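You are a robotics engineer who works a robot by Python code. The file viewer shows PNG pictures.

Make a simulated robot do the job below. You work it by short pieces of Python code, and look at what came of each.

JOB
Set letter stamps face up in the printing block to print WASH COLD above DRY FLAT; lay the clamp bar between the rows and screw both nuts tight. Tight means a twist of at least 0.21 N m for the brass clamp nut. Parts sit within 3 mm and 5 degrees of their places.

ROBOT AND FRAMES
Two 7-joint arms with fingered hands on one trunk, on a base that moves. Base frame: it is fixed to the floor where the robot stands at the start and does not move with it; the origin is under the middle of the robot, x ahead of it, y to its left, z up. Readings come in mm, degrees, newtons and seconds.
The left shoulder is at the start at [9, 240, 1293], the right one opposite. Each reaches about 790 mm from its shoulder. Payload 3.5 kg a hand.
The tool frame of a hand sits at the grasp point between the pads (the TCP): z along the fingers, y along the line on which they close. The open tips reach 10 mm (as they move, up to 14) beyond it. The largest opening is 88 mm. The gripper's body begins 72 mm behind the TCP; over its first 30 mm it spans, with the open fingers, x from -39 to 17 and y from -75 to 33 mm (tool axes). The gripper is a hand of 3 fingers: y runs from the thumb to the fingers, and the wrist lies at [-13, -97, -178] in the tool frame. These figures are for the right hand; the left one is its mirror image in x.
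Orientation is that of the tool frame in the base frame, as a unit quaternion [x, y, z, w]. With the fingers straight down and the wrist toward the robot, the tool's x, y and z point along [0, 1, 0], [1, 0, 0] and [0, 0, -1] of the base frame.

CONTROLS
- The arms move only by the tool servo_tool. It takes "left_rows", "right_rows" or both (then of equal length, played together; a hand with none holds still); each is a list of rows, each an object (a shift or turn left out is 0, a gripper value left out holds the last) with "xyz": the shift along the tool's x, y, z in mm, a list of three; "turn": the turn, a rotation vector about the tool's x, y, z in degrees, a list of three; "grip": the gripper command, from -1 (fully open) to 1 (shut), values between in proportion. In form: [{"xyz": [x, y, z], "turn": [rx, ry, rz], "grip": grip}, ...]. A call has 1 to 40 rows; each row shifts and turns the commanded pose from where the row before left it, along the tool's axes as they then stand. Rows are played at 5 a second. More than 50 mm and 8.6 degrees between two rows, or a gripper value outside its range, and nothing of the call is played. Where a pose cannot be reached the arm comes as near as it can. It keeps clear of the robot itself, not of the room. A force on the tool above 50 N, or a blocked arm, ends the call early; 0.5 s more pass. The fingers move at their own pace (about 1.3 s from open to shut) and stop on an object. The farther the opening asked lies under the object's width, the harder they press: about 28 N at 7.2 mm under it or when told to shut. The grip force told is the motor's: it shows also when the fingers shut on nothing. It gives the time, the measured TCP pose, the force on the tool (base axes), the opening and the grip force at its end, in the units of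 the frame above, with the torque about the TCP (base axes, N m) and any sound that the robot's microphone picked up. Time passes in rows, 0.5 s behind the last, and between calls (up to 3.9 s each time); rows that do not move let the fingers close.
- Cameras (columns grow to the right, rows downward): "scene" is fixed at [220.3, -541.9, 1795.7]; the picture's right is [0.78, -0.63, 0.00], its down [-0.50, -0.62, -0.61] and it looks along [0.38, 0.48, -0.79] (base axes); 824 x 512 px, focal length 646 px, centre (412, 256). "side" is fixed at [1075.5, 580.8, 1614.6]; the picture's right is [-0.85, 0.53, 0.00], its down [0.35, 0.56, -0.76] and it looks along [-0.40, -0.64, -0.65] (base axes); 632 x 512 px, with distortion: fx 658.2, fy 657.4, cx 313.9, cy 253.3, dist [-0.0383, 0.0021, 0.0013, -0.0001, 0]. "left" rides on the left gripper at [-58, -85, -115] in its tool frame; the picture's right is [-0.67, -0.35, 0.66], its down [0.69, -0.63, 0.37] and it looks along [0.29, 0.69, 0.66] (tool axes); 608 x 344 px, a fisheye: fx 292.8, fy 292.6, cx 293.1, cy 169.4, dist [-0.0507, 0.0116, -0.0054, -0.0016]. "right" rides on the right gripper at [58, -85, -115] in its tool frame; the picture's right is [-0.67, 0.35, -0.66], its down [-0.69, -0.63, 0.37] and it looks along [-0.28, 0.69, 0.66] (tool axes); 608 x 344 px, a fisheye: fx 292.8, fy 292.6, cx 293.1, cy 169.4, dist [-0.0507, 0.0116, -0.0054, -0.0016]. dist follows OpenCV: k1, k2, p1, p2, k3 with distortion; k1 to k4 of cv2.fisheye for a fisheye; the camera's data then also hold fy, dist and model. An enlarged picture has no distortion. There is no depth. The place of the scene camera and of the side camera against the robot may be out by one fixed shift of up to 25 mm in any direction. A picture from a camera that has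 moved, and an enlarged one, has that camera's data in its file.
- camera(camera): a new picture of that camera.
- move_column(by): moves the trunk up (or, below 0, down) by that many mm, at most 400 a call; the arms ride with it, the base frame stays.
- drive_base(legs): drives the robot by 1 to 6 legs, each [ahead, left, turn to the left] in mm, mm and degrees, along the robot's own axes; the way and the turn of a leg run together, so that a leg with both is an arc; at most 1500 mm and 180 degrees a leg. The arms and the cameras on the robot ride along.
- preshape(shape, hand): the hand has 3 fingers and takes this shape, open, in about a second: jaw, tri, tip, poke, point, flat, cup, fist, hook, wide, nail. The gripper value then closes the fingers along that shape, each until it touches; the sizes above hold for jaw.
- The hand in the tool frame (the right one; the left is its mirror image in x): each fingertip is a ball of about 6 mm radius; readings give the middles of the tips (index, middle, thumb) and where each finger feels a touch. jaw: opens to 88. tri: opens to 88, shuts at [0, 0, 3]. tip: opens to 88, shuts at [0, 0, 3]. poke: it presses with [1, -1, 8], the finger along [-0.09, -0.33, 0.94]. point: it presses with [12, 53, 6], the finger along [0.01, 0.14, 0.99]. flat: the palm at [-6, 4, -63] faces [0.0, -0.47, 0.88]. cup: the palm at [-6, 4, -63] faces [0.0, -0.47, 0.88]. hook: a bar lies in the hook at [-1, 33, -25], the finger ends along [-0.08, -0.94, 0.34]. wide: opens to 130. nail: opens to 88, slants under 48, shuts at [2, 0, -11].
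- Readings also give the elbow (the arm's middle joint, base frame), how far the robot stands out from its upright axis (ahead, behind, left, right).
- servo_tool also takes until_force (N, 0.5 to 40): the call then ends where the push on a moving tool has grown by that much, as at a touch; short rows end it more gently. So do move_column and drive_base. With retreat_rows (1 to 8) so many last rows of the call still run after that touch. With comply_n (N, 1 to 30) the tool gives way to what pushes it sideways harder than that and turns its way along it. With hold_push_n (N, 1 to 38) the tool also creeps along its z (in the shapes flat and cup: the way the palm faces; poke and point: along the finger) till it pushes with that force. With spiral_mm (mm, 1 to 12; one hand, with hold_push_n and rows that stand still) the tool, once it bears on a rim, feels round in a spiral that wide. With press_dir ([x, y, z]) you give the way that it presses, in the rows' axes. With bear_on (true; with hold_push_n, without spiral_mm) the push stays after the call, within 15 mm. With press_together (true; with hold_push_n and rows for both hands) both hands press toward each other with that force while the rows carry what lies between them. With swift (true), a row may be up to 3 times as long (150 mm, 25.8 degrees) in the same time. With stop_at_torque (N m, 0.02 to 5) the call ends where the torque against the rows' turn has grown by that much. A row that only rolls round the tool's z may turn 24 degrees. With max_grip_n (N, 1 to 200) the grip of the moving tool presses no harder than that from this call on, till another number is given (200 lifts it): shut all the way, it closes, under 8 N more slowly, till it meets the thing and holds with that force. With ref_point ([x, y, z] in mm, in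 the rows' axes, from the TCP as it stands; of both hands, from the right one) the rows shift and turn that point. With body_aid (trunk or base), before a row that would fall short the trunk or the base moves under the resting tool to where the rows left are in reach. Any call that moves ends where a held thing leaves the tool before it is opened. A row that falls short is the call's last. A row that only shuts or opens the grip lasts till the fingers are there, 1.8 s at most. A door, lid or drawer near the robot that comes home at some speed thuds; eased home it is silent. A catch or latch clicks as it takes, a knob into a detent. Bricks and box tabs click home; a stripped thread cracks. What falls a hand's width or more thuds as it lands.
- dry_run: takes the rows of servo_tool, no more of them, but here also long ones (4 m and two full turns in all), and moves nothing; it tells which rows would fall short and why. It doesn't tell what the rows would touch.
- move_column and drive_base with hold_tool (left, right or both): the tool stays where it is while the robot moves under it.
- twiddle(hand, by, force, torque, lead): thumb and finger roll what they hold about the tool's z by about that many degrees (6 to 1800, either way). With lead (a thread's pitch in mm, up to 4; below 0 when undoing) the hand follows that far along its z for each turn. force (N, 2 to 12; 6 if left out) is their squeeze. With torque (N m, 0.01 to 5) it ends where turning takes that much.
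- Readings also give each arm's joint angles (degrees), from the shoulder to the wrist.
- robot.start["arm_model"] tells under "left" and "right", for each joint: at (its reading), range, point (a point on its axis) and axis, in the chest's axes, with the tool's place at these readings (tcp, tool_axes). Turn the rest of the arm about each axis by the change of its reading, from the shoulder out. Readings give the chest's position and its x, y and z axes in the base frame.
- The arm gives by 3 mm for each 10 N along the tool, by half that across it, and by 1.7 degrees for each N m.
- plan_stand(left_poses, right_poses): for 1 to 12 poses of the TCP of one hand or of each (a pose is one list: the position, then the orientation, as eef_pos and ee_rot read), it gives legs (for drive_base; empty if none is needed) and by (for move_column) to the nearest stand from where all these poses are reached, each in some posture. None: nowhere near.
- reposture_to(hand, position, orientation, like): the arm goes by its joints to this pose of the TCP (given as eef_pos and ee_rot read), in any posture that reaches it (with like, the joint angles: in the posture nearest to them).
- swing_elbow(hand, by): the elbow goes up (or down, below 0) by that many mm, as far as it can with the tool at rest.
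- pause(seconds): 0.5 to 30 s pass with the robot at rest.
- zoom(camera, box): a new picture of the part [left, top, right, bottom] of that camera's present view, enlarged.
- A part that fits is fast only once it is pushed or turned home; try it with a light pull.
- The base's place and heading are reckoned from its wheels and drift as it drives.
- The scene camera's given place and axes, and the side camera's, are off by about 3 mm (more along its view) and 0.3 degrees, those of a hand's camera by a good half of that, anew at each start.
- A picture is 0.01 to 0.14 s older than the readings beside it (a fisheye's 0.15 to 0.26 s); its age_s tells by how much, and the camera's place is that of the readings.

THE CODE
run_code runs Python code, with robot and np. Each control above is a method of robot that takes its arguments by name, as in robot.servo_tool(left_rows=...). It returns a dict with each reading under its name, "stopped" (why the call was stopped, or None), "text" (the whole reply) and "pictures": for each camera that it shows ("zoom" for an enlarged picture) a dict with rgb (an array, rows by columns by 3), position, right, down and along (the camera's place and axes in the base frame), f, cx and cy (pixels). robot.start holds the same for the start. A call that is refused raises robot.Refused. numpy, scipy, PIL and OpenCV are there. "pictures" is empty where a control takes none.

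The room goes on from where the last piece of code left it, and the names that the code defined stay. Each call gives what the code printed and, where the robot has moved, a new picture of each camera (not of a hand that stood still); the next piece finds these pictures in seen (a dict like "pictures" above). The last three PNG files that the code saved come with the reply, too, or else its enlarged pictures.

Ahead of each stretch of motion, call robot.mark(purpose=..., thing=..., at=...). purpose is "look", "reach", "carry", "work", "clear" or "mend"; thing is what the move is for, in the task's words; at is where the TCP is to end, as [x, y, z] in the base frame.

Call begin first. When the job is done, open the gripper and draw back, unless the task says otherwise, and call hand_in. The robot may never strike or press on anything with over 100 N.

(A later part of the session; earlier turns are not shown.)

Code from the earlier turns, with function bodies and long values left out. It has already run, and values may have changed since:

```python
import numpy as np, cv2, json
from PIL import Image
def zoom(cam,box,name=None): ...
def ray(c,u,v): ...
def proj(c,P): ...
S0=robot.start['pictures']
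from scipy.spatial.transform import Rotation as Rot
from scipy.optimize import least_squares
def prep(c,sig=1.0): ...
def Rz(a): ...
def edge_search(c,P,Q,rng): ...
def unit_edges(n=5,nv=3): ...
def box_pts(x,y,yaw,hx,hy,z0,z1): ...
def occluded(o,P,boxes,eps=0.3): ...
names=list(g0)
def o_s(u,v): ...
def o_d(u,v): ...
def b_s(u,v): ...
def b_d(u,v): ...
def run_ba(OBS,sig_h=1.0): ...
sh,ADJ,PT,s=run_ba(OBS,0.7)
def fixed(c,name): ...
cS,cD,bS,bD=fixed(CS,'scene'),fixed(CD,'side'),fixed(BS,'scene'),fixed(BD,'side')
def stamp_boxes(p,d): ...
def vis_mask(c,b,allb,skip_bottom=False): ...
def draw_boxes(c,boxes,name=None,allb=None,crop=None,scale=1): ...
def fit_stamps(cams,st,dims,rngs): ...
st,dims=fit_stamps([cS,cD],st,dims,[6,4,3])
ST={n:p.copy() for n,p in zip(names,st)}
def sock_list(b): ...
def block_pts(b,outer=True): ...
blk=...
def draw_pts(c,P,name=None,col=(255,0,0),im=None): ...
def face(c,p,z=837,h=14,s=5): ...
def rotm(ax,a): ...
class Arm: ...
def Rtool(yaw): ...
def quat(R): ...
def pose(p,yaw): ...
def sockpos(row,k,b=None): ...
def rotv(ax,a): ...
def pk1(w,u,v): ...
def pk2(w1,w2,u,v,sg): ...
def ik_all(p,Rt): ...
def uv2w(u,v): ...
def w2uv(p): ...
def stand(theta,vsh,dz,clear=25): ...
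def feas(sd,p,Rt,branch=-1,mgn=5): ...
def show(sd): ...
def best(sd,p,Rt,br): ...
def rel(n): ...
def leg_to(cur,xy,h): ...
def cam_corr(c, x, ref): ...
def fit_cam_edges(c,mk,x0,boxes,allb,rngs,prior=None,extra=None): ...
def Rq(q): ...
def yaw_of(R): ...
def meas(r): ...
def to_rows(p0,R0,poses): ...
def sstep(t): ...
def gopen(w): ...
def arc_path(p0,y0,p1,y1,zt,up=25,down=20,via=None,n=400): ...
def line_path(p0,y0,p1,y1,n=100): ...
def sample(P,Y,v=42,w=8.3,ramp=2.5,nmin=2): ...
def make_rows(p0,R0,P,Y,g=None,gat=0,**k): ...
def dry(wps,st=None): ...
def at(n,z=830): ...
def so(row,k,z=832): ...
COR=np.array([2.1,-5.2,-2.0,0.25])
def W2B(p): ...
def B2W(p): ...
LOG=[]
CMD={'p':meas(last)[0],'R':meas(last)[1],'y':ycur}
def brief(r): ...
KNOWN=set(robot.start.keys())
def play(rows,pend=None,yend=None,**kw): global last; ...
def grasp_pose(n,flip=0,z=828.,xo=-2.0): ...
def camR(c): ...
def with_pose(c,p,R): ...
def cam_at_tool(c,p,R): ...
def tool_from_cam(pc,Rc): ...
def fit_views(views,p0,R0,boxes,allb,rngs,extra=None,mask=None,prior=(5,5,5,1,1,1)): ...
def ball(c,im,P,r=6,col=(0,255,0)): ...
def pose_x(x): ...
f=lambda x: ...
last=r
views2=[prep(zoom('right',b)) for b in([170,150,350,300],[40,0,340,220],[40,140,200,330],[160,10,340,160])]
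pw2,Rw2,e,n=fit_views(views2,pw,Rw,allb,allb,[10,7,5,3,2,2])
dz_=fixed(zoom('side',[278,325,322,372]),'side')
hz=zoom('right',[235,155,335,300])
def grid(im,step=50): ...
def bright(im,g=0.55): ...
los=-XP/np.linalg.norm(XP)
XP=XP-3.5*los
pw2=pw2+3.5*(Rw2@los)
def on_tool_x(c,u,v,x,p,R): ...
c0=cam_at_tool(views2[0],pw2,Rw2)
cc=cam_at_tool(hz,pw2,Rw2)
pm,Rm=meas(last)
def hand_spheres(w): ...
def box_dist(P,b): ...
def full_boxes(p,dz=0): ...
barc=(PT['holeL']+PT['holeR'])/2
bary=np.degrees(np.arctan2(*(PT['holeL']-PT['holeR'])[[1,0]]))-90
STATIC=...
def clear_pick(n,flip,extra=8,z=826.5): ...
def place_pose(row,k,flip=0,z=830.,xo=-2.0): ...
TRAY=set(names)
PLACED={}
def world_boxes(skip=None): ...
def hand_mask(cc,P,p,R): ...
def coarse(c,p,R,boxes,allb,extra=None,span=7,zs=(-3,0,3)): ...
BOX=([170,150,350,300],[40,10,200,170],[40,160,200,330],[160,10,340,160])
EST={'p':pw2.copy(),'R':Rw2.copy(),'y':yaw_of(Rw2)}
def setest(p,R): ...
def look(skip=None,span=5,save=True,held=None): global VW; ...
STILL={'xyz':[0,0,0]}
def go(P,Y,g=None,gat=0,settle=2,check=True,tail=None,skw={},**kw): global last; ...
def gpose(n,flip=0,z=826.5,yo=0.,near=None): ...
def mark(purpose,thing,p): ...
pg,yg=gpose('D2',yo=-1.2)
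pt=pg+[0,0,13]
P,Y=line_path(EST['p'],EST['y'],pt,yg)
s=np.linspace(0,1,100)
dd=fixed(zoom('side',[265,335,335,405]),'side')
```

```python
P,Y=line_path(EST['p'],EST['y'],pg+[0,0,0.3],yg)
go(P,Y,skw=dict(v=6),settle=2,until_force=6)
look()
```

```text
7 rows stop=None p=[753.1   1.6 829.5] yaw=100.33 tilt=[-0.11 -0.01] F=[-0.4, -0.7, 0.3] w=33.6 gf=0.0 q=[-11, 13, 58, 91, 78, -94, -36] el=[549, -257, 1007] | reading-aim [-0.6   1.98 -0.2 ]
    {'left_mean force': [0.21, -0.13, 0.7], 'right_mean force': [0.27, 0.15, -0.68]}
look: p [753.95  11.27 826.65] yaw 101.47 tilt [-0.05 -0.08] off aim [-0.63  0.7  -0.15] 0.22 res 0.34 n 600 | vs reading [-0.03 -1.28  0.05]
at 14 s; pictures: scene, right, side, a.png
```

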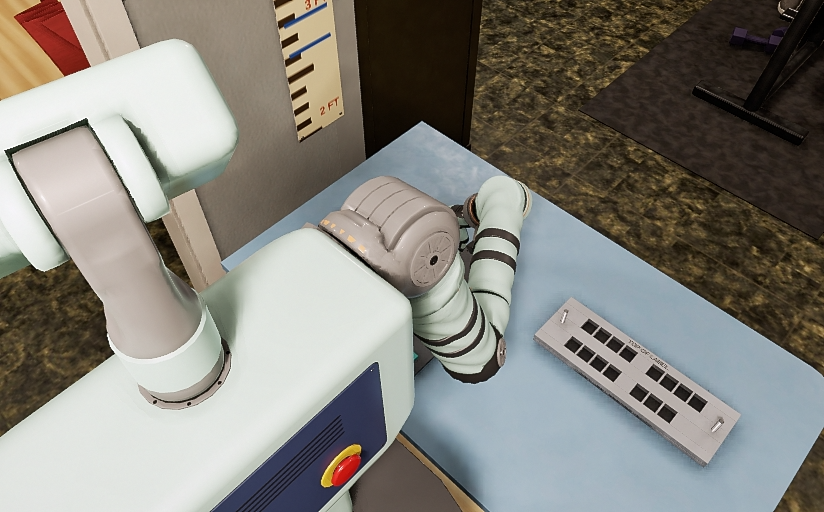

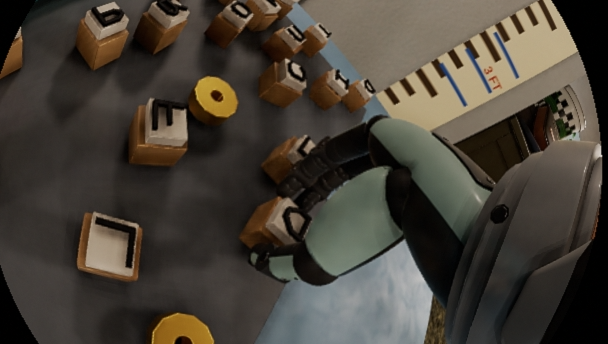

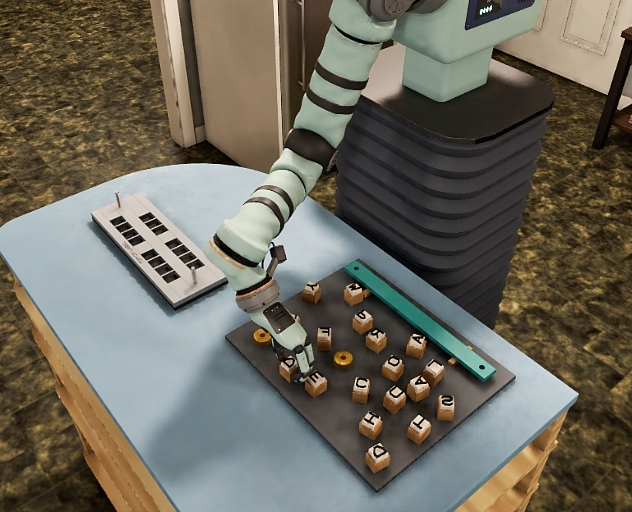

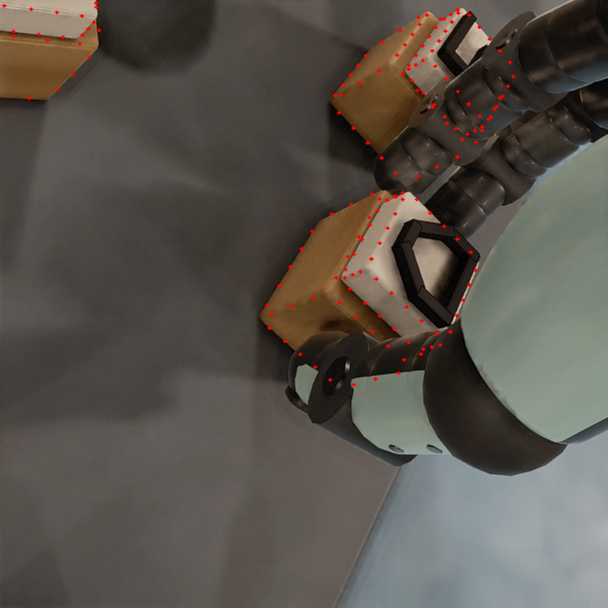

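```python
def raw(rows,**kw):
    global last
    r=robot.servo_tool(right_rows=rows,**kw);last=r;LOG.append(r);print(brief(r))
    ex={k:v for k,v in r.items() if k not in KNOWN and 'allow a turn' not in k and not k.startswith('left')}
    if ex: print('   ',ex)
    return r
raw([{'grip':1.0},dict(STILL)],max_grip_n=14);print(last['right_fingertips'])
TRAY.discard('D2')
look()
# held stamp: pose (centre of the body's top face, axes) in the tool frame
UE8=unit_edges(9,5)
def held_pts(hp,hR,d=None):
    d=dims if d is None else d;out=[]
    for hx,hy,z0,z1 in((d[0],d[1],d[4]-d[5],0),(d[2],d[3],0,d[6]-d[5])):
        U=UE8[0];P=np.stack([U[:,0]*hx,U[:,1]*hy,z0+U[:,2]*(z1-z0)],1);out.append((P,UE8[1],UE8[2],UE8[3]))
    return [np.vstack([o[i] for o in out]) for i in range(4)]
LOCB=[(0,0,0,dims[0],dims[1],dims[4]-dims[5],0),(0,0,0,dims[2],dims[3],0,dims[6]-dims[5])]
HELD={}
def fit_held(hp,hR,prior=(1.5,1.5,0.4,1.5,1.5,1.5),rngs=(14,10,6,4,3),save='b.png',zmin=-99,hidden=None):
    c=prep(zoom('right',[228,172,328,272]),1.2);cc=cam_at_tool(c,np.zeros(3),np.eye(3));x=np.zeros(6);prior=np.array(prior)
    P,T,N1,N2=held_pts(hp,hR)
    def ps(x): return hp+x[:3],Rot.from_rotvec(np.radians(x[3:])).as_matrix()@hR
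    for rng in rngs:
        p,R=ps(x);o=R.T@(cc['position']-p);v=o-P
        m=(((v*N1).sum(1)>0)|((v*N2).sum(1)>0))&~occluded(o,P,LOCB)&~hand_mask(cc,p+P@R.T,np.zeros(3),np.eye(3))&(P[:,2]>zmin)
        Pm,Tm=P[m],T[m];tg,n,ok=edge_search(cc,p+Pm@R.T,p+(Pm+.3*Tm)@R.T,rng);Pm,tg,n=Pm[ok],tg[ok],n[ok]
        def f(x):
            p,R=ps(x);return np.r_[((proj(cc,p+Pm@R.T)-tg)*n).sum(1),x/prior*1.5]
        s=least_squares(f,x,loss='cauchy',f_scale=max(1.2,rng/4));x=s.x
    p,R=ps(x);print('held: p',p,'rot',np.degrees(Rot.from_matrix(R@hR.T).as_rotvec()),'res %.2f n %d'%(np.median(np.abs(s.fun)),len(Pm)))
    if save: cc['rgb']=bright(cc['rgb'],.6);draw_pts(cc,p+Pm@R.T,save)
    return p,R
hp0=EST['R'].T@(np.array([*ST['D2'][:2],dims[5]])-EST['p']);hR0=EST['R'].T@Rz(ST['D2'][2]);print(hp0)
hp0[1]=0.3
hp,hR=fit_held(hp0,hR0);print(hR)
```

```text
stop=None p=[753.    1.6 829.6] yaw=100.33 tilt=[-0.11 -0.01] F=[0.0, 0.2, -0.1] w=21.5 gf=14.2 q=[-11, 13, 58, 91, 78, -94, -36] el=[549, -257, 1007]
    {'right_mean force': [-0.15, 0.08, 0.12], 'right_touch': [[5.0, 12.9, 3.0], [-9.1, 12.0, 2.5], [-0.2, -13.5, 2.2]]}
[[5.1, 16.3, 3.2], [-9.3, 15.7, 3.1], [0.1, -16.6, 1.6]]
look: p [754.02  11.1  826.6 ] yaw 101.46 tilt [-0.04 -0.12] off aim [ 0.07 -0.18 -0.05] -0.01 res 0.32 n 584 | vs reading [ 0.14 -1.46 -0.1 ]
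[-2.45  0.57 -1.35]
held: p [-2.59  0.23 -1.27] rot [0.22 0.31 2.51] res 0.22 n 37
[[-0.05  1.   -0.  ]
 [ 1.    0.05  0.  ]
 [ 0.   -0.   -1.  ]]
at 15 s; pictures: scene, right, side, a.png, b.png
```

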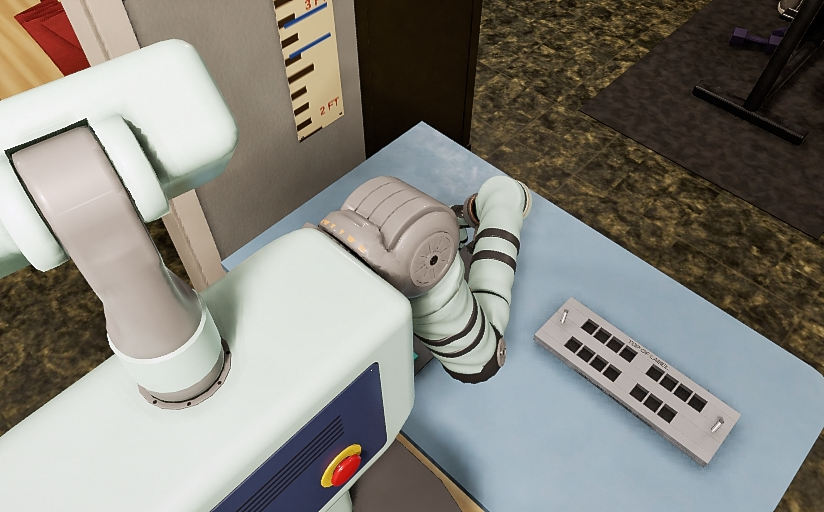

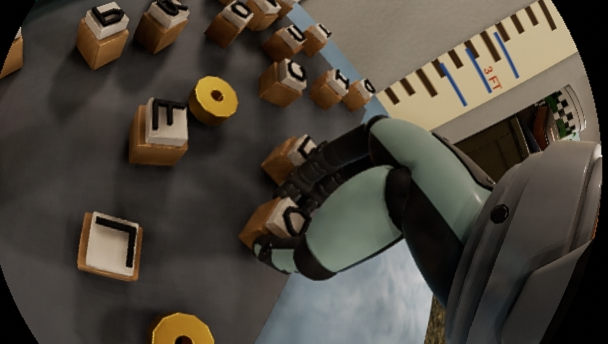

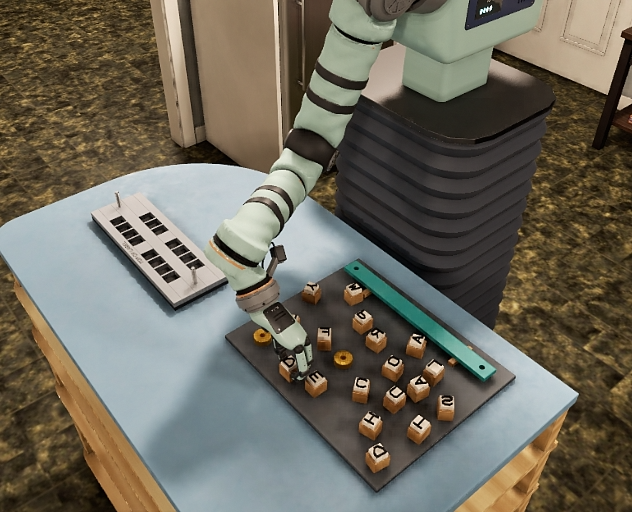

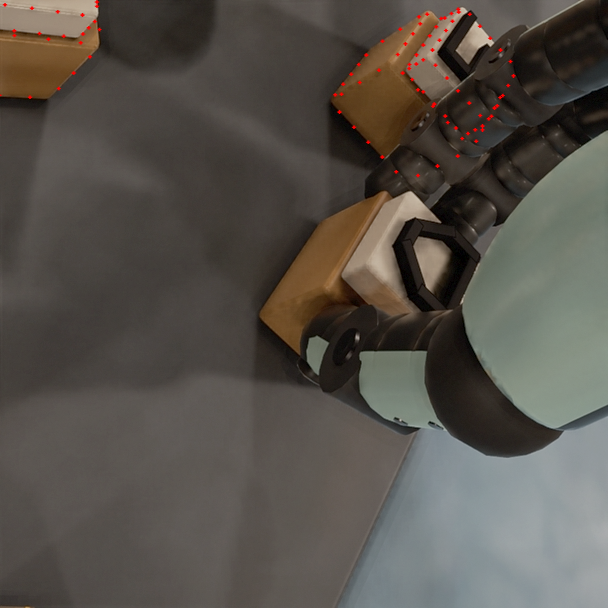

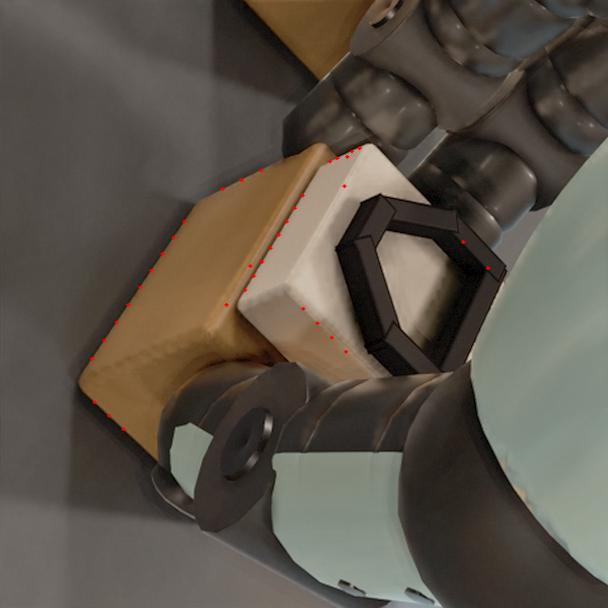

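```python
def edge_search(c,P,Q,rng,thr=None):
    thr=c.get('thr',4) if thr is None else thr
    p=proj(c,P);q=proj(c,Q);t=q-p;t/=np.linalg.norm(t,axis=1,keepdims=True)+1e-9
    n=np.stack([-t[:,1],t[:,0]],1);s=np.arange(-rng-1,rng+1.01,0.5);acc=0
    for dt in(-2,0,2):
        xy=p[:,None]+n[:,None]*s[None,:,None]+t[:,None]*dt
        acc=acc+cv2.remap(c['F'],xy[...,0].astype(np.float32),xy[...,1].astype(np.float32),cv2.INTER_LINEAR)
    v=acc/3;g=np.linalg.norm(v[:,2:]-v[:,:-2],axis=2);ss=s[1:-1]
    gw=g*np.exp(-0.5*(ss/(rng*0.8))**2);i=np.clip(gw.argmax(1),1,len(ss)-2);r=np.arange(len(P))
    for _ in range(4):   # climb to the true local peak
        i=np.clip(np.where(g[r,i+1]>g[r,i],i+1,np.where(g[r,i-1]>g[r,i],i-1,i)),1,len(ss)-2)
    a,b,d=g[r,i-1],g[r,i],g[r,i+1];den=a-2*b+d
    off=np.clip(0.5*(a-d)/np.where(np.abs(den)>1e-6,den,-1e-6),-1,1)*0.5
    h,w=c['rgb'].shape[:2]
    ok=(b>thr)&(b>=a)&(b>=d)&(p[:,0]>rng+3)&(p[:,0]<w-rng-3)&(p[:,1]>rng+3)&(p[:,1]<h-rng-3)
    return p+n*(ss[i]+off)[:,None],n,ok
# rounded-edge model: true half sizes with a bevel radius; the silhouette of a round edge lies inside the sharp corner
TD_=dict(hx=13.,hy=11.,h=22.,px=9.6,py=10.1,ph=7.4,r=1.0)
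def round_pts(o,m=TD_):
    out=[]
    for k,(hx,hy,z0,z1) in enumerate(((m['hx'],m['hy'],-m['h'],0),(m['px'],m['py'],0,m['ph']))):
        U,T,N1,N2=UE8;P=np.stack([U[:,0]*hx,U[:,1]*hy,z0+U[:,2]*(z1-z0)],1);v=o-P
        a=(v*N1).sum(1);b=(v*N2).sum(1);sil=(a*b<0);both=(a>0)&(b>0)
        nrm=np.abs(b)[:,None]*N1+np.abs(a)[:,None]*N2;nrm/=np.linalg.norm(nrm,axis=1,keepdims=True)
        nrm[~sil]=((N1+N2)/np.sqrt(2))[~sil]
        Q=P-m['r']*(N1+N2)+m['r']*nrm
        keep=sil|both
        out.append((Q[keep],T[keep],np.where(sil,1,0.35)[keep]))
    return [np.concatenate([o_[i] for o_ in out]) for i in range(3)]
def tight_mask(cc,P):
    t=np.array(last['right_fingertips']);h=-t[2,1]
    S=[]
    ch=np.array([[0,-h,2,6.3],[0,-h-7.5,-17,7.3],[0,-h-11,-35,8.]])
    for a,b in zip(ch[:-1],ch[1:]): S+=[a+(b-a)*u for u in np.linspace(0,1,8)]
    S+=[[*t[0],6],[*t[1],6],[-2,-27,-58,15],[-3,-25,-75,19]]
    S=np.array(S);C=S[:,:3];o=np.array(cc['position']);d=P-o;L=np.linalg.norm(d,axis=1);d=d/L[:,None]
    tt=d@(C-o).T;dist2=((C-o)**2).sum(1)[None]-tt*tt
    return ((dist2<(S[:,3]+0.3)**2)&(tt<L[:,None])).any(1)
def fit_held(hp,hR,prior=(1.5,1.5,0.3,1.0,1.0,2.5),rngs=(12,8,5,4,3),save='b.png',zmin=-99,block=None):
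    c=prep(zoom('right',[228,172,328,272]),1.2);c['thr']=2.0;cc=cam_at_tool(c,np.zeros(3),np.eye(3));x=np.zeros(6);prior=np.array(prior)
    def ps(x): return hp+x[:3],Rot.from_rotvec(np.radians(x[3:])).as_matrix()@hR
    for rng in rngs:
        p,R=ps(x);o=R.T@(cc['position']-p);P,T,Wt=round_pts(o)
        m=~occluded(o,P,LOCB+[(0,0,0,8.5,8,7,9.8)],eps=0.6)&~tight_mask(cc,p+P@R.T)&(P[:,2]>zmin)
        if block: m&=~occluded(EST['p']+EST['R']@cc['position'],EST['p']+(p+P@R.T)@EST['R'].T,block,eps=-1.0)
        Pm,Tm,Wm=P[m],T[m],Wt[m];tg,n,ok=edge_search(cc,p+Pm@R.T,p+(Pm+.3*Tm)@R.T,rng);Pm,tg,n,Wm=Pm[ok],tg[ok],n[ok],Wm[ok]
        def f(x):
            p,R=ps(x);return np.r_[((proj(cc,p+Pm@R.T)-tg)*n).sum(1)*Wm,x/prior*2]
        s=least_squares(f,x,loss='cauchy',f_scale=max(1.2,rng/4));x=s.x
    p,R=ps(x);yw=(yaw_rel(R)+45)%90-45
    print('held: p',p,'twist %.2f'%yw,'tilt',np.degrees(R[:2,2]),'res %.2f n %d'%(np.median(np.abs(s.fun)),len(Pm)))
    if save: cc['rgb']=bright(cc['rgb'],.6);draw_pts(cc,p+Pm@R.T,save)
    return p,R
def yaw_rel(hR): M=Rtool(0)@hR;return np.degrees(np.arctan2(M[1,0],M[0,0]))
hp,hR=fit_held(hp0,hR0,save='c.png')
def make_rows(p0,R0,P,Y,g=None,gat=0,R1=None,**k):
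    Ps,Ys=sample(P,Y,**k);N=len(Ps)
    e0=Rot.from_matrix(R0@Rtool(Y[0]).T).as_rotvec();e1=np.zeros(3) if R1 is None else Rot.from_matrix(R1@Rtool(Y[-1]).T).as_rotvec()
    poses=[(Ps[i],Rot.from_rotvec(e0+(e1-e0)*(i+1)/N).as_matrix()@Rtool(Ys[i]),g if (g is not None and i>=gat) else None) for i in range(N)]
    return to_rows(p0,R0,poses)
def tool_for(row,k,hp,hR,gap,near,level=False):
    """tool pose that puts the held stamp upright over its socket, its foot `gap` above the block's top"""
    Rs=Rz(blk[2]);R=Rs@hR.T;y=yaw_of(R);y+=360*round((near-y)/360)
    if not level: R=Rtool(y)
    foot=hp+hR@[0,0,-22.]
    return sockpos(row,k)+[0,0,gap]-R@foot,y,R
pp,yp,_=tool_for('bot',7,hp,hR,6,7)
P,Y=arc_path(EST['p'],EST['y'],pp,yp,905,up=32,down=25);print(pp,yp)
mark('carry','letter stamp D',pp-[0,0,16])
go(P,Y,max_grip_n=20)
look(span=7);hp,hR=fit_held(hp,hR)
```

```text
held: p [-2.58  0.36 -1.11] twist -2.96 tilt [0.17 0.58] res 0.22 n 74
[ 803.08 -463.95  845.04] 10.284335129536977
18 rows stop=None p=[ 790.2 -476.7  846.9] yaw=9.08 tilt=[0.24 0.1 ] F=[-0.8, 0.7, -0.6] w=21.0 gf=19.9 q=[-11, 3, 139, 89, 63, -93, -27] el=[499, -300, 1003] | reading-aim [-3.87 -1.09 -1.04]
    {'left_mean force': [-0.19, 0.07, -0.28], 'right_mean force': [-0.14, -0.07, -0.26], 'right_touch': [[5.0, 13.1, 3.1], [-10.1, 11.5, 2.3], [0.0, -14.1, 2.2]]}
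look: p [ 799.65 -466.46  843.89] yaw 10.23 tilt [0.29 0.27] off aim [-3.43 -2.51 -1.15] -0.05 res 0.12 n 410 | vs reading [ 0.44 -1.42 -0.11]
held: p [-3.76  0.7   0.2 ] twist -2.07 tilt [-0.26  0.44] res 0.40 n 70
at 20 s; pictures: scene, right, side, c.png, a.png, b.png
```

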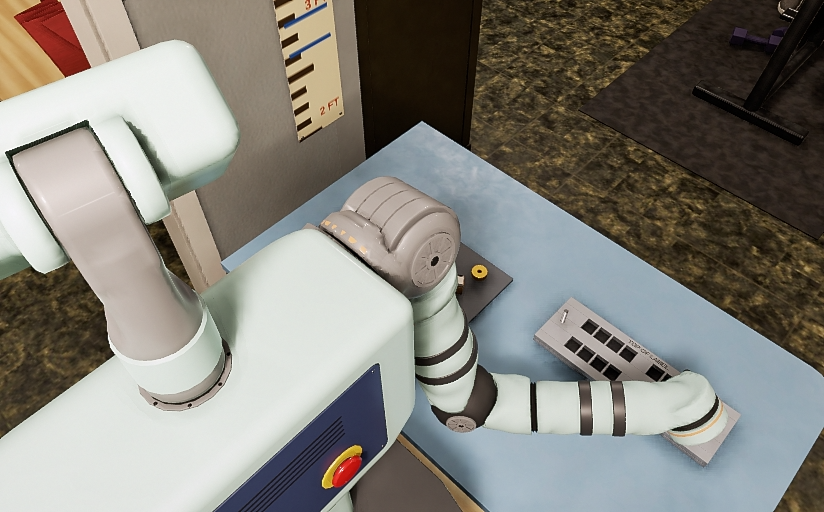

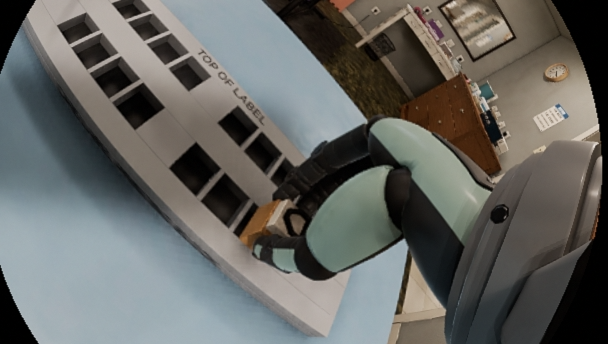

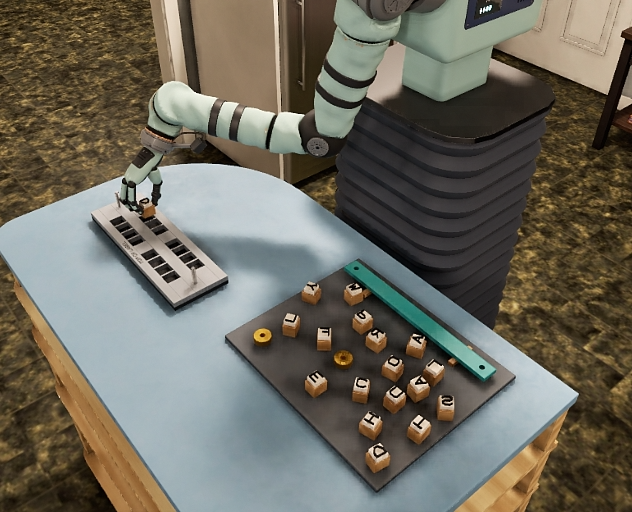

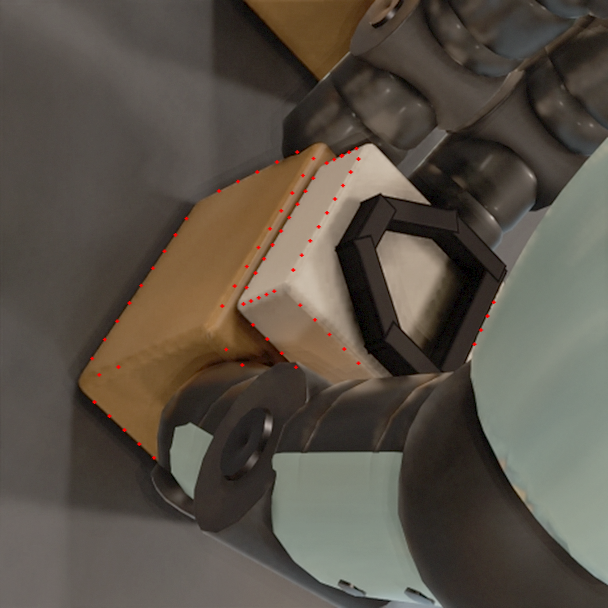

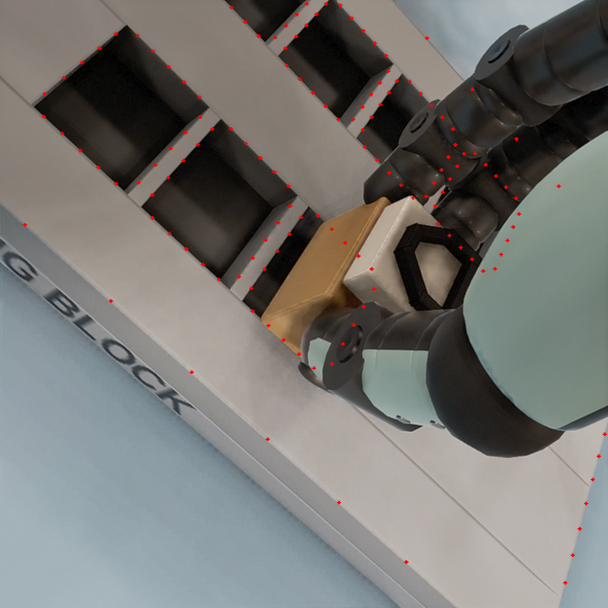

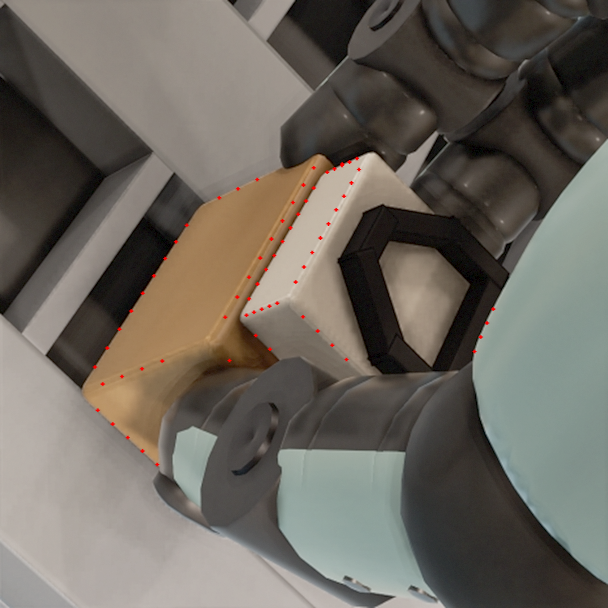

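```python
def side_view(p,half=(52,42),cam='side'):
    u,v=proj(fixed(S0[cam],cam),p);W_,H_=(632,512) if cam=='side' else (824,512)
    l=int(np.clip(u-half[0],0,W_-2*half[0]));t=int(np.clip(v-half[1],0,H_-2*half[1]))
    return prep(fixed(zoom(cam,[l,t,l+2*half[0],t+2*half[1]]),cam),0.8)
def sph_mask(o,P,p,R,w,pad=0.8):
    S=np.vstack([hand_spheres(w),[[0,-33,-50,12],[-3,-28,-65,17],[-5,-10,-90,25],[-5,15,-82,20],[-10,-30,-120,40],[-13,-60,-150,45],[-13,-97,-178,55]]])
    C=p+S[:,:3]@R.T;d=P-o;L=np.linalg.norm(d,axis=1);d=d/L[:,None]
    t=d@(C-o).T;dist2=((C-o)**2).sum(1)[None]-t*t
    return ((dist2<(S[:,3]+pad)**2)&(t<L[:,None])).any(1)
def side_align(sv):
    """2-d picture shift that lays the side view on the block's sockets"""
    P,T=block_pts(blk);o=np.array(sv['position']);m=~sph_mask(o,P,EST['p'],EST['R'],last['right_width'],3)&~occluded(o,P,world_boxes()+[(*EST['p'][:2],blk[2],17,17,815,EST['p'][2]+14)])
    P,T=P[m],T[m];tg,n,ok=edge_search(sv,P,P+T*.3,3)
    if ok.sum()<12: return sv
    s=least_squares(lambda x:np.r_[((proj(sv,P)+x-tg)*n).sum(1)[ok],x*.3],np.zeros(2),loss='cauchy',f_scale=.5)
    sv=dict(sv);sv['cx']+=s.x[0];sv['cy']+=s.x[1];sv['shift']=s.x;return sv
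def fit_held2(hp,hR,prior=(1.5,1.5,1.5,1.5,1.5,2.5),rngs=(12,8,5,4,3),save='b.png',zmin=-99,use_side=True):
    c=prep(zoom('right',[228,172,328,272]),1.2);c['thr']=2.0;pt,Rt=EST['p'],EST['R'];cc=cam_at_tool(c,pt,Rt);x=np.zeros(6);prior=np.array(prior)
    c0=cam_at_tool(c,np.zeros(3),np.eye(3));cams=[cc];others=world_boxes()
    if use_side: sv=side_align(side_view(pt));cams.append(sv)
    def ps(x): return pt+Rt@(hp+x[:3]),Rt@Rot.from_rotvec(np.radians(x[3:])).as_matrix()@hR
    for rng in rngs:
        p,R=ps(x);D=[]
        for i,cam in enumerate(cams):
            ow=np.array(cam['position']);o=R.T@(ow-p);P,T,Wt=round_pts(o);Pw=p+P@R.T
            m=~occluded(o,P,LOCB+[(0,0,0,8.5,8,7,9.8)],eps=0.6)&~occluded(ow,Pw,others,eps=-0.8)&(Pw[:,2]>blk[3]+0.3)
            m&=~(tight_mask(c0,(Pw-pt)@Rt) if i==0 else sph_mask(ow,Pw,pt,Rt,last['right_width']-1,0.2))
            if m.sum()<3: continue
            Pm,Tm,Wm=P[m],T[m],Wt[m];tg,n,ok=edge_search(cam,p+Pm@R.T,p+(Pm+.3*Tm)@R.T,rng if i==0 else max(2,int(round(rng/2.6))))
            D.append((cam,Pm[ok],tg[ok],n[ok],Wm[ok]*(1 if i==0 else 2.2)))
        def f(x):
            p,R=ps(x);return np.concatenate([((proj(cam,p+Pm@R.T)-tg)*n).sum(1)*Wm for cam,Pm,tg,n,Wm in D]+[x/prior*2])
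        s=least_squares(f,x,loss='cauchy',f_scale=max(1.2,rng/4));x=s.x
    p,R=ps(x);h_p,h_R=Rt.T@(p-pt),Rt.T@R;yw=(yaw_rel(h_R)+45)%90-45
    print('held: p',h_p,'twist %.2f'%yw,'tilt',np.degrees(h_R[:2,2]),'res %.2f'%np.median(np.abs(s.fun)),[len(d[1]) for d in D],'side shift',cams[-1].get('shift'))
    if save:
        ims=[]
        for cam,Pm,*_ in D:
            cam=dict(cam);u,v=proj(cam,p-[0,0,6]);k=1 if cam['rgb'].shape[1]==608 else 2.5
            M=np.array([[k,0,250-u*k],[0,k,250-v*k]]);cam['rgb']=cv2.warpAffine(bright(cam['rgb'],.65),M,(500,500),flags=cv2.INTER_CUBIC)
            cam['f']*=k;cam['cx']=cam['cx']*k+250-u*k;cam['cy']=cam['cy']*k+250-v*k
            ims.append(draw_pts(cam,p+Pm@R.T))
        Image.fromarray(np.hstack(ims)).save(save)
    return h_p,h_R
def offset(row,k,hp,hR):
    R=EST['R']@hR;foot=EST['p']+EST['R']@(hp+hR@[0,0,-22.]);d=Rz(-blk[2])@(foot-sockpos(row,k))
    print('foot vs socket (up,left,z)',d,'turn %.2f'%((np.degrees(np.arctan2(R[1,0],R[0,0]))-blk[2]+180)%360-180),'lean',np.degrees((Rz(-blk[2])@R)[:2,2]));return d
offset('bot',7,hp,hR)
hp,hR=fit_held2(hp,hR);offset('bot',7,hp,hR)
# socket depth from the far floor edges
for dep in(9,10,11):
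    P,T=block_pts(blk,False);P=P-[0,0,dep];loc=(P-[blk[0],blk[1],0])@Rz(blk[2]);m=(np.abs(np.abs(loc[:,0]-0)-38.33)<.1)&(loc[:,0]>0)&(np.abs(T@Rz(blk[2]))[:,1]>.9)
    tg,n,ok=edge_search(bS,P[m],P[m]+T[m],3);print(dep,np.median(((proj(bS,P[m])-tg)*n).sum(1)[ok]))
```

```text
foot vs socket (up,left,z) [-3.16 -2.96  3.53] turn 0.83 lean [ 0.13 -0.47]
held: p [-3.11 -0.33 -1.51] twist -2.16 tilt [-0.15 -0.01] res 0.48 [65, 94] side shift [0.34 0.05]
foot vs socket (up,left,z) [-4.05 -2.4   5.24] turn 0.74 lean [-0.33 -0.38]
9 0.5444978975531185
10 -1.4217829882859463
11 -3.1541809868659763
at 20 s; pictures: b.png
```

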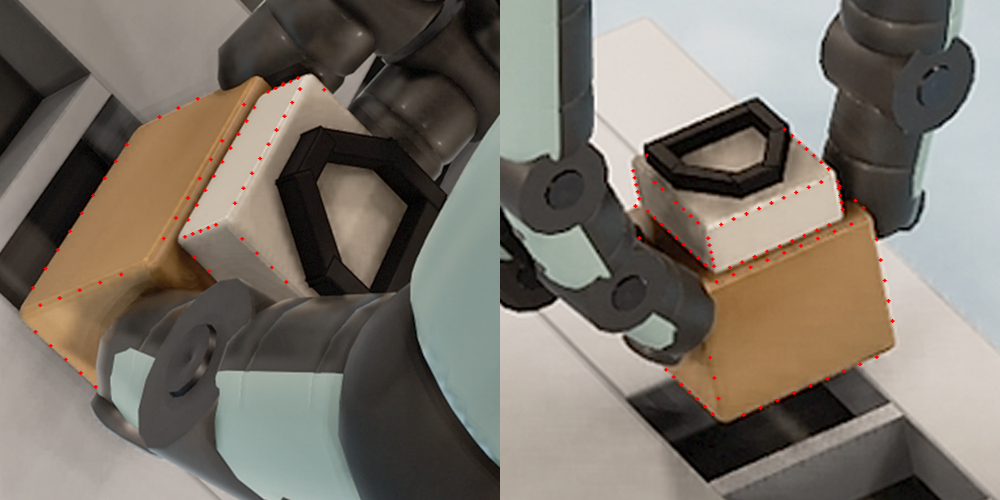

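```python
def go(P,Y,g=None,gat=0,settle=2,check=True,tail=None,skw={},R1=None,**kw):
    global last
    rows=make_rows(EST['p'],EST['R'],P,Y,g=g,gat=gat,R1=R1,**skw)
    if check:
        t=robot.dry_run(right_rows=rows)['text'].split('\n')[0]
        if not t.startswith('every row'): raise RuntimeError(t)
    rows+=(tail or [])+[dict(STILL) for _ in range(settle)]
    r=robot.servo_tool(right_rows=rows,**kw);last=r;LOG.append(r)
    EST.update(p=P[-1].copy(),R=Rtool(Y[-1]) if R1 is None else R1,y=float(Y[-1]))
    print(len(rows),'rows',brief(r),'| reading-aim',B2W(meas(r)[0])-EST['p'])
    ex={k:v for k,v in r.items() if k not in KNOWN and 'allow a turn' not in k and not k.startswith('left') and k!='right_touch'}
    if ex: print('   ',ex)
    return r
def align(row,k,gap,**kw):
    pp,yp,R1=tool_for(row,k,hp,hR,gap,EST['y'],level=True)
    P,Y=line_path(EST['p'],EST['y'],pp,yp);return go(P,Y,R1=R1,skw=dict(v=6,w=2,ramp=1.5),**kw)
align('bot',7,2.0)
look(span=2);hp,hR=fit_held2(hp,hR);offset('bot',7,hp,hR)
```

```text
5 rows stop=None p=[ 796.6 -473.1  843.4] yaw=7.95 tilt=[-0.15 -0.17] F=[0.4, -0.1, 0.2] w=20.8 gf=20.2 q=[-10, 3, 139, 89, 61, -92, -26] el=[500, -294, 1005] | reading-aim [ 2.05  2.08 -0.13]
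    {'right_mean force': [-0.32, 0.41, -0.37]}
look: p [ 804.53 -462.24  840.68] yaw 9.39 tilt [-0.03 -0.05] off aim [1.04 1.18 0.05] -0.10 res 0.12 n 395 | vs reading [-1.01 -0.9   0.18]
held: p [-3.04 -0.43 -1.68] twist -2.18 tilt [-0.04  0.06] res 0.51 [67, 93] side shift [ 0.13 -0.25]
foot vs socket (up,left,z) [1.03 1.09 2.22] turn -0.12 lean [0.1  0.01]
at 21 s; pictures: scene, right, side, a.png, b.png
```

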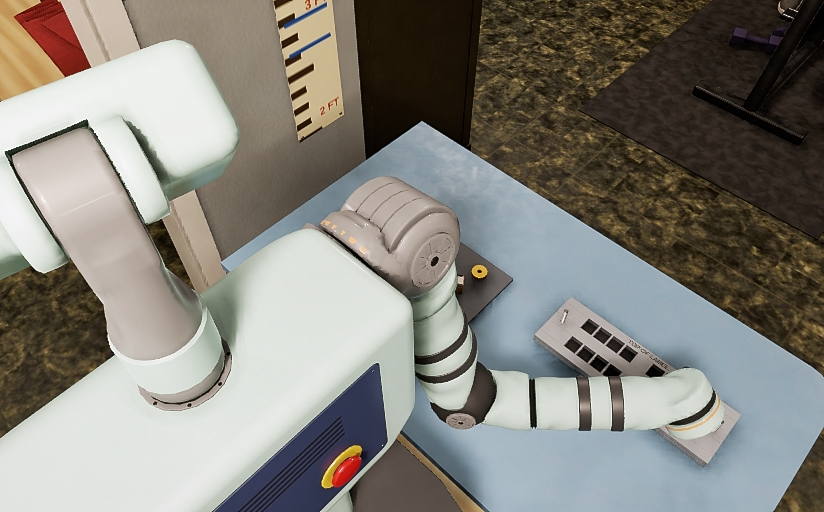

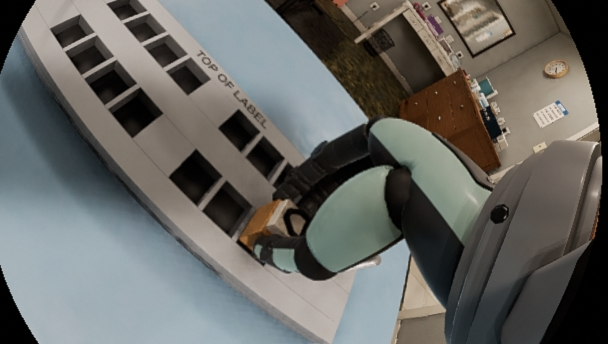

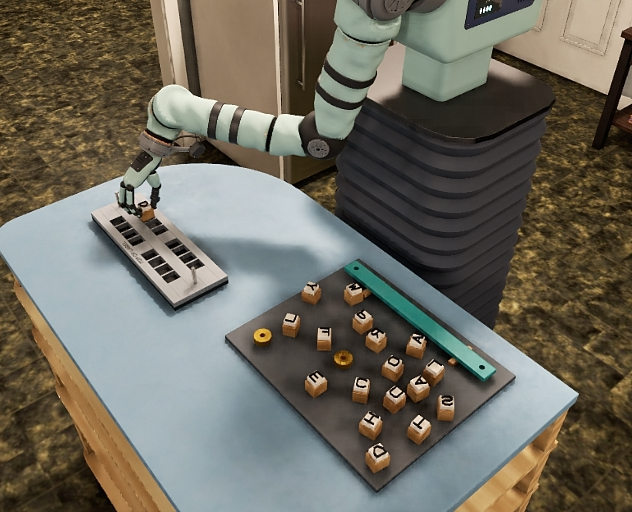

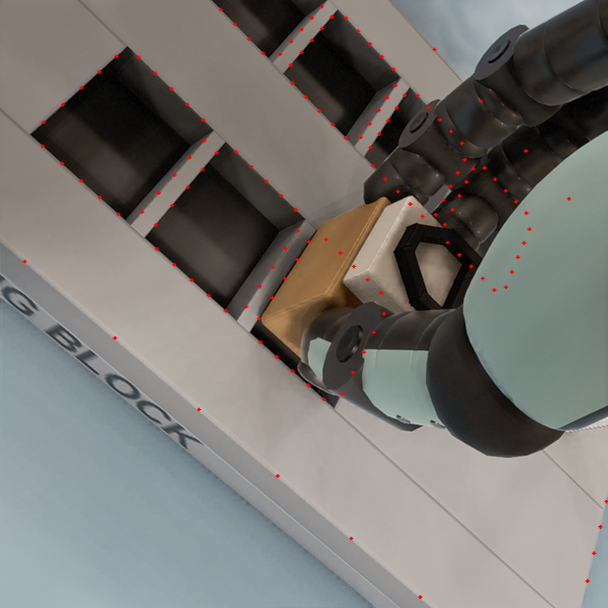

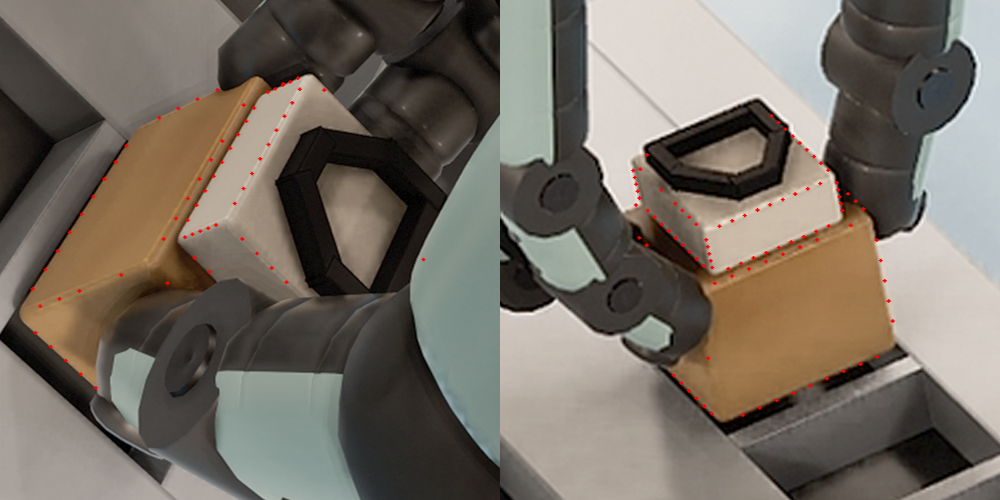

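```python
align('bot',7,1.0)
look(span=2);hp,hR=fit_held2(hp,hR);offset('bot',7,hp,hR)
for r_ in LOG[-4:]: print(r_['right_joint angles'],r_['chest position'],r_['robot x, y, heading'],r_['trunk travel left (down, up)'],r_['clock'])
```

```text
4 rows stop=None p=[ 794.8 -472.5  842.7] yaw=7.95 tilt=[-0.15 -0.17] F=[-0.4, 0.6, -0.2] w=20.7 gf=20.2 q=[-10, 3, 139, 89, 61, -92, -26] el=[496, -294, 1002] | reading-aim [0.12 2.69 0.34]
    {'right_mean force': [0.25, -0.23, -0.3]}
look: p [ 803.22 -462.62  840.39] yaw 9.25 tilt [-0.   -0.03] off aim [-0.39  0.83  0.93] -0.26 res 0.14 n 397 | vs reading [-0.52 -1.86  0.59]
held: p [-3.18 -0.22 -1.43] twist -2.02 tilt [-0.22  0.18] res 0.64 [65, 95] side shift [ 0.13 -0.24]
foot vs socket (up,left,z) [-0.16  0.82  1.67] turn -0.10 lean [ 0.19 -0.18]
[-11.2, 12.6, 58.2, 91.4, 78.5, -94.4, -36.0] [221.2, -284.0, 1292.7] [220.5, -260.8, 96.4] [-366.0, 88.0] 15.4
[-10.7, 2.9, 139.4, 89.3, 63.2, -93.3, -26.9] [221.3, -285.1, 1292.4] [220.5, -260.8, 96.4] [-366.0, 88.0] 20.0
[-10.1, 3.4, 138.8, 89.1, 61.0, -91.8, -26.2] [221.2, -284.9, 1292.4] [220.5, -260.8, 96.4] [-366.0, 88.0] 21.1
[-10.1, 3.2, 138.9, 89.1, 61.1, -91.8, -26.3] [221.3, -284.9, 1292.4] [220.5, -260.8, 96.4] [-366.0, 88.0] 22.0
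at 22 s; pictures: scene, side, a.png, b.png
```

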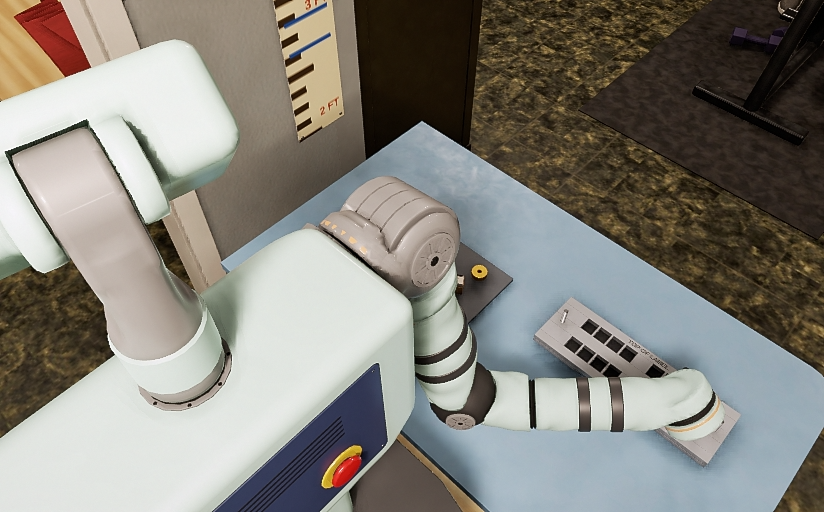

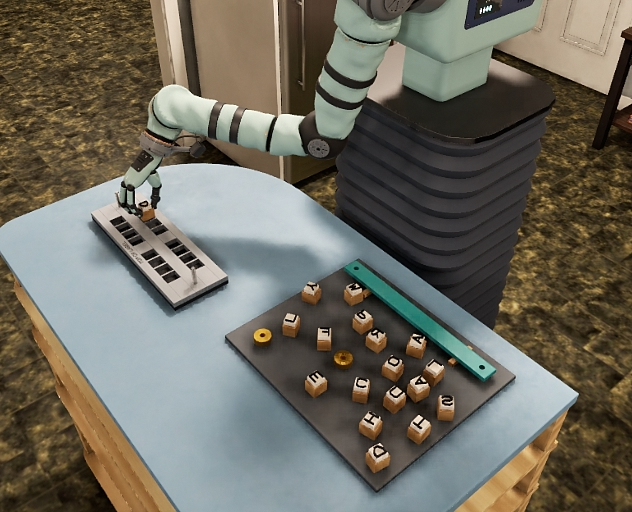

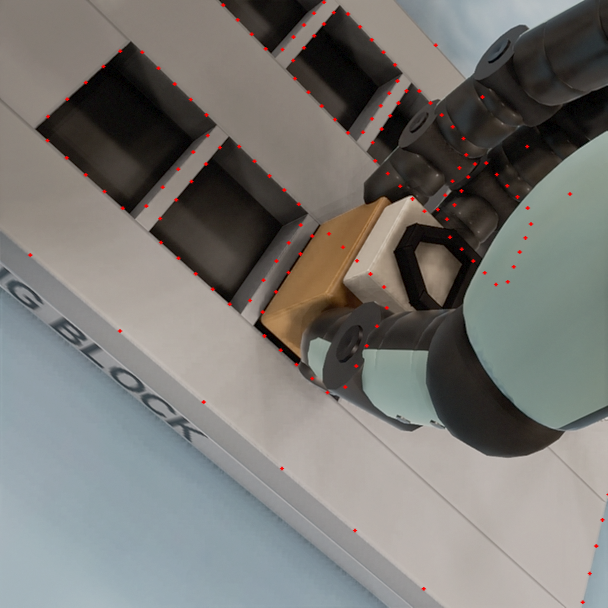

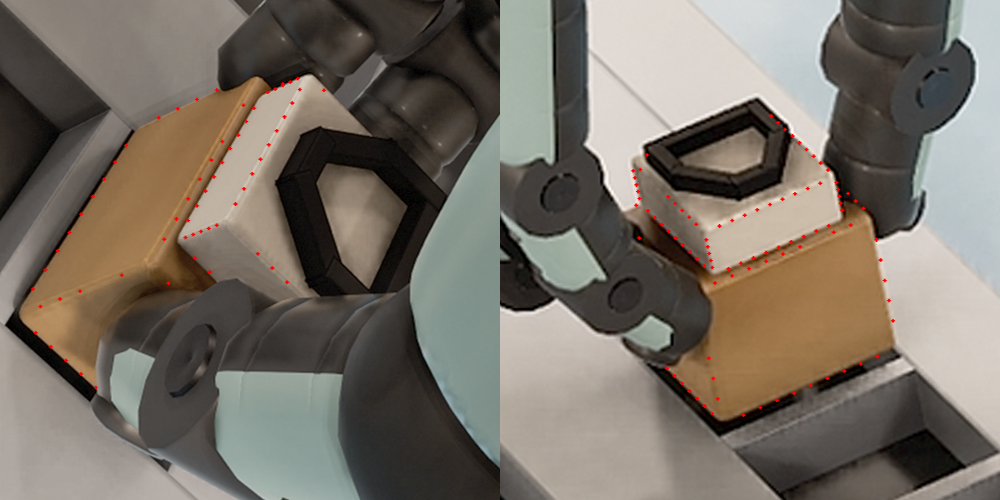

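```python
def insert_path(row,k,depth=10.0,lead=1.2):
    pp,yp,R1=tool_for(row,k,hp,hR,0,EST['y'],level=True)
    a=pp.copy();a[2]=min(EST['p'][2]-0.3,pp[2]+lead)
    P=np.vstack([line_path(EST['p'],0,a,0,30)[0],line_path(a,0,pp-[0,0,depth],0,60)[0]]);Y=np.r_[np.linspace(EST['y'],yp,30),np.full(60,yp)]
    return P,Y,R1
P,Y,R1=insert_path('bot',7)
rows=make_rows(EST['p'],EST['R'],P[:30],Y[:30],R1=R1,v=3,w=2,ramp=1,nmin=1)+[{'xyz':[0,0,d]} for d in(1,1.2,2,3,2.5,1.5,1)]
print(rows)
p_before=meas(last)[0]
r=raw(rows+[dict(STILL)],until_force=5)
EST['p']=P[0]+(meas(r)[0]-p_before)
look(span=2);hp,hR=fit_held2(hp,hR);offset('bot',7,hp,hR)
```

```text
[{'xyz': [-0.757, 0.058, 0.482], 'turn': [-0.183, -0.191, -0.098]}, {'xyz': [0, 0, 1]}, {'xyz': [0, 0, 1.2]}, {'xyz': [0, 0, 2]}, {'xyz': [0, 0, 3]}, {'xyz': [0, 0, 2.5]}, {'xyz': [0, 0, 1.5]}, {'xyz': [0, 0, 1]}]
stop=None p=[ 794.1 -473.4  831.1] yaw=8.60 tilt=[ 0.17 -0.15] F=[-1.1, 0.4, 4.4] w=20.2 gf=19.7 q=[-10, 3, 138, 86, 61, -89, -29] el=[496, -296, 1006]
    {'right_touch': [[5.5, 13.0, 3.4], [-10.0, 12.9, 2.8], [-1.1, -12.8, 2.3]]}
look: p [ 802.94 -463.32  828.64] yaw 9.73 tilt [ 0.15 -0.01] off aim [ 0.42  0.2  -0.16] 0.48 res 0.14 n 386 | vs reading [-0.12 -1.64  0.44]
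held: p [-3.16  0.18 -1.72] twist -1.15 tilt [-0.24  0.17] res 0.49 [51, 77] side shift [0.25 0.1 ]
foot vs socket (up,left,z) [-0.04  0.21 -9.79] turn 1.25 lean [ 0.04 -0.21]
at 24 s; pictures: scene, right, side, a.png, b.png
```

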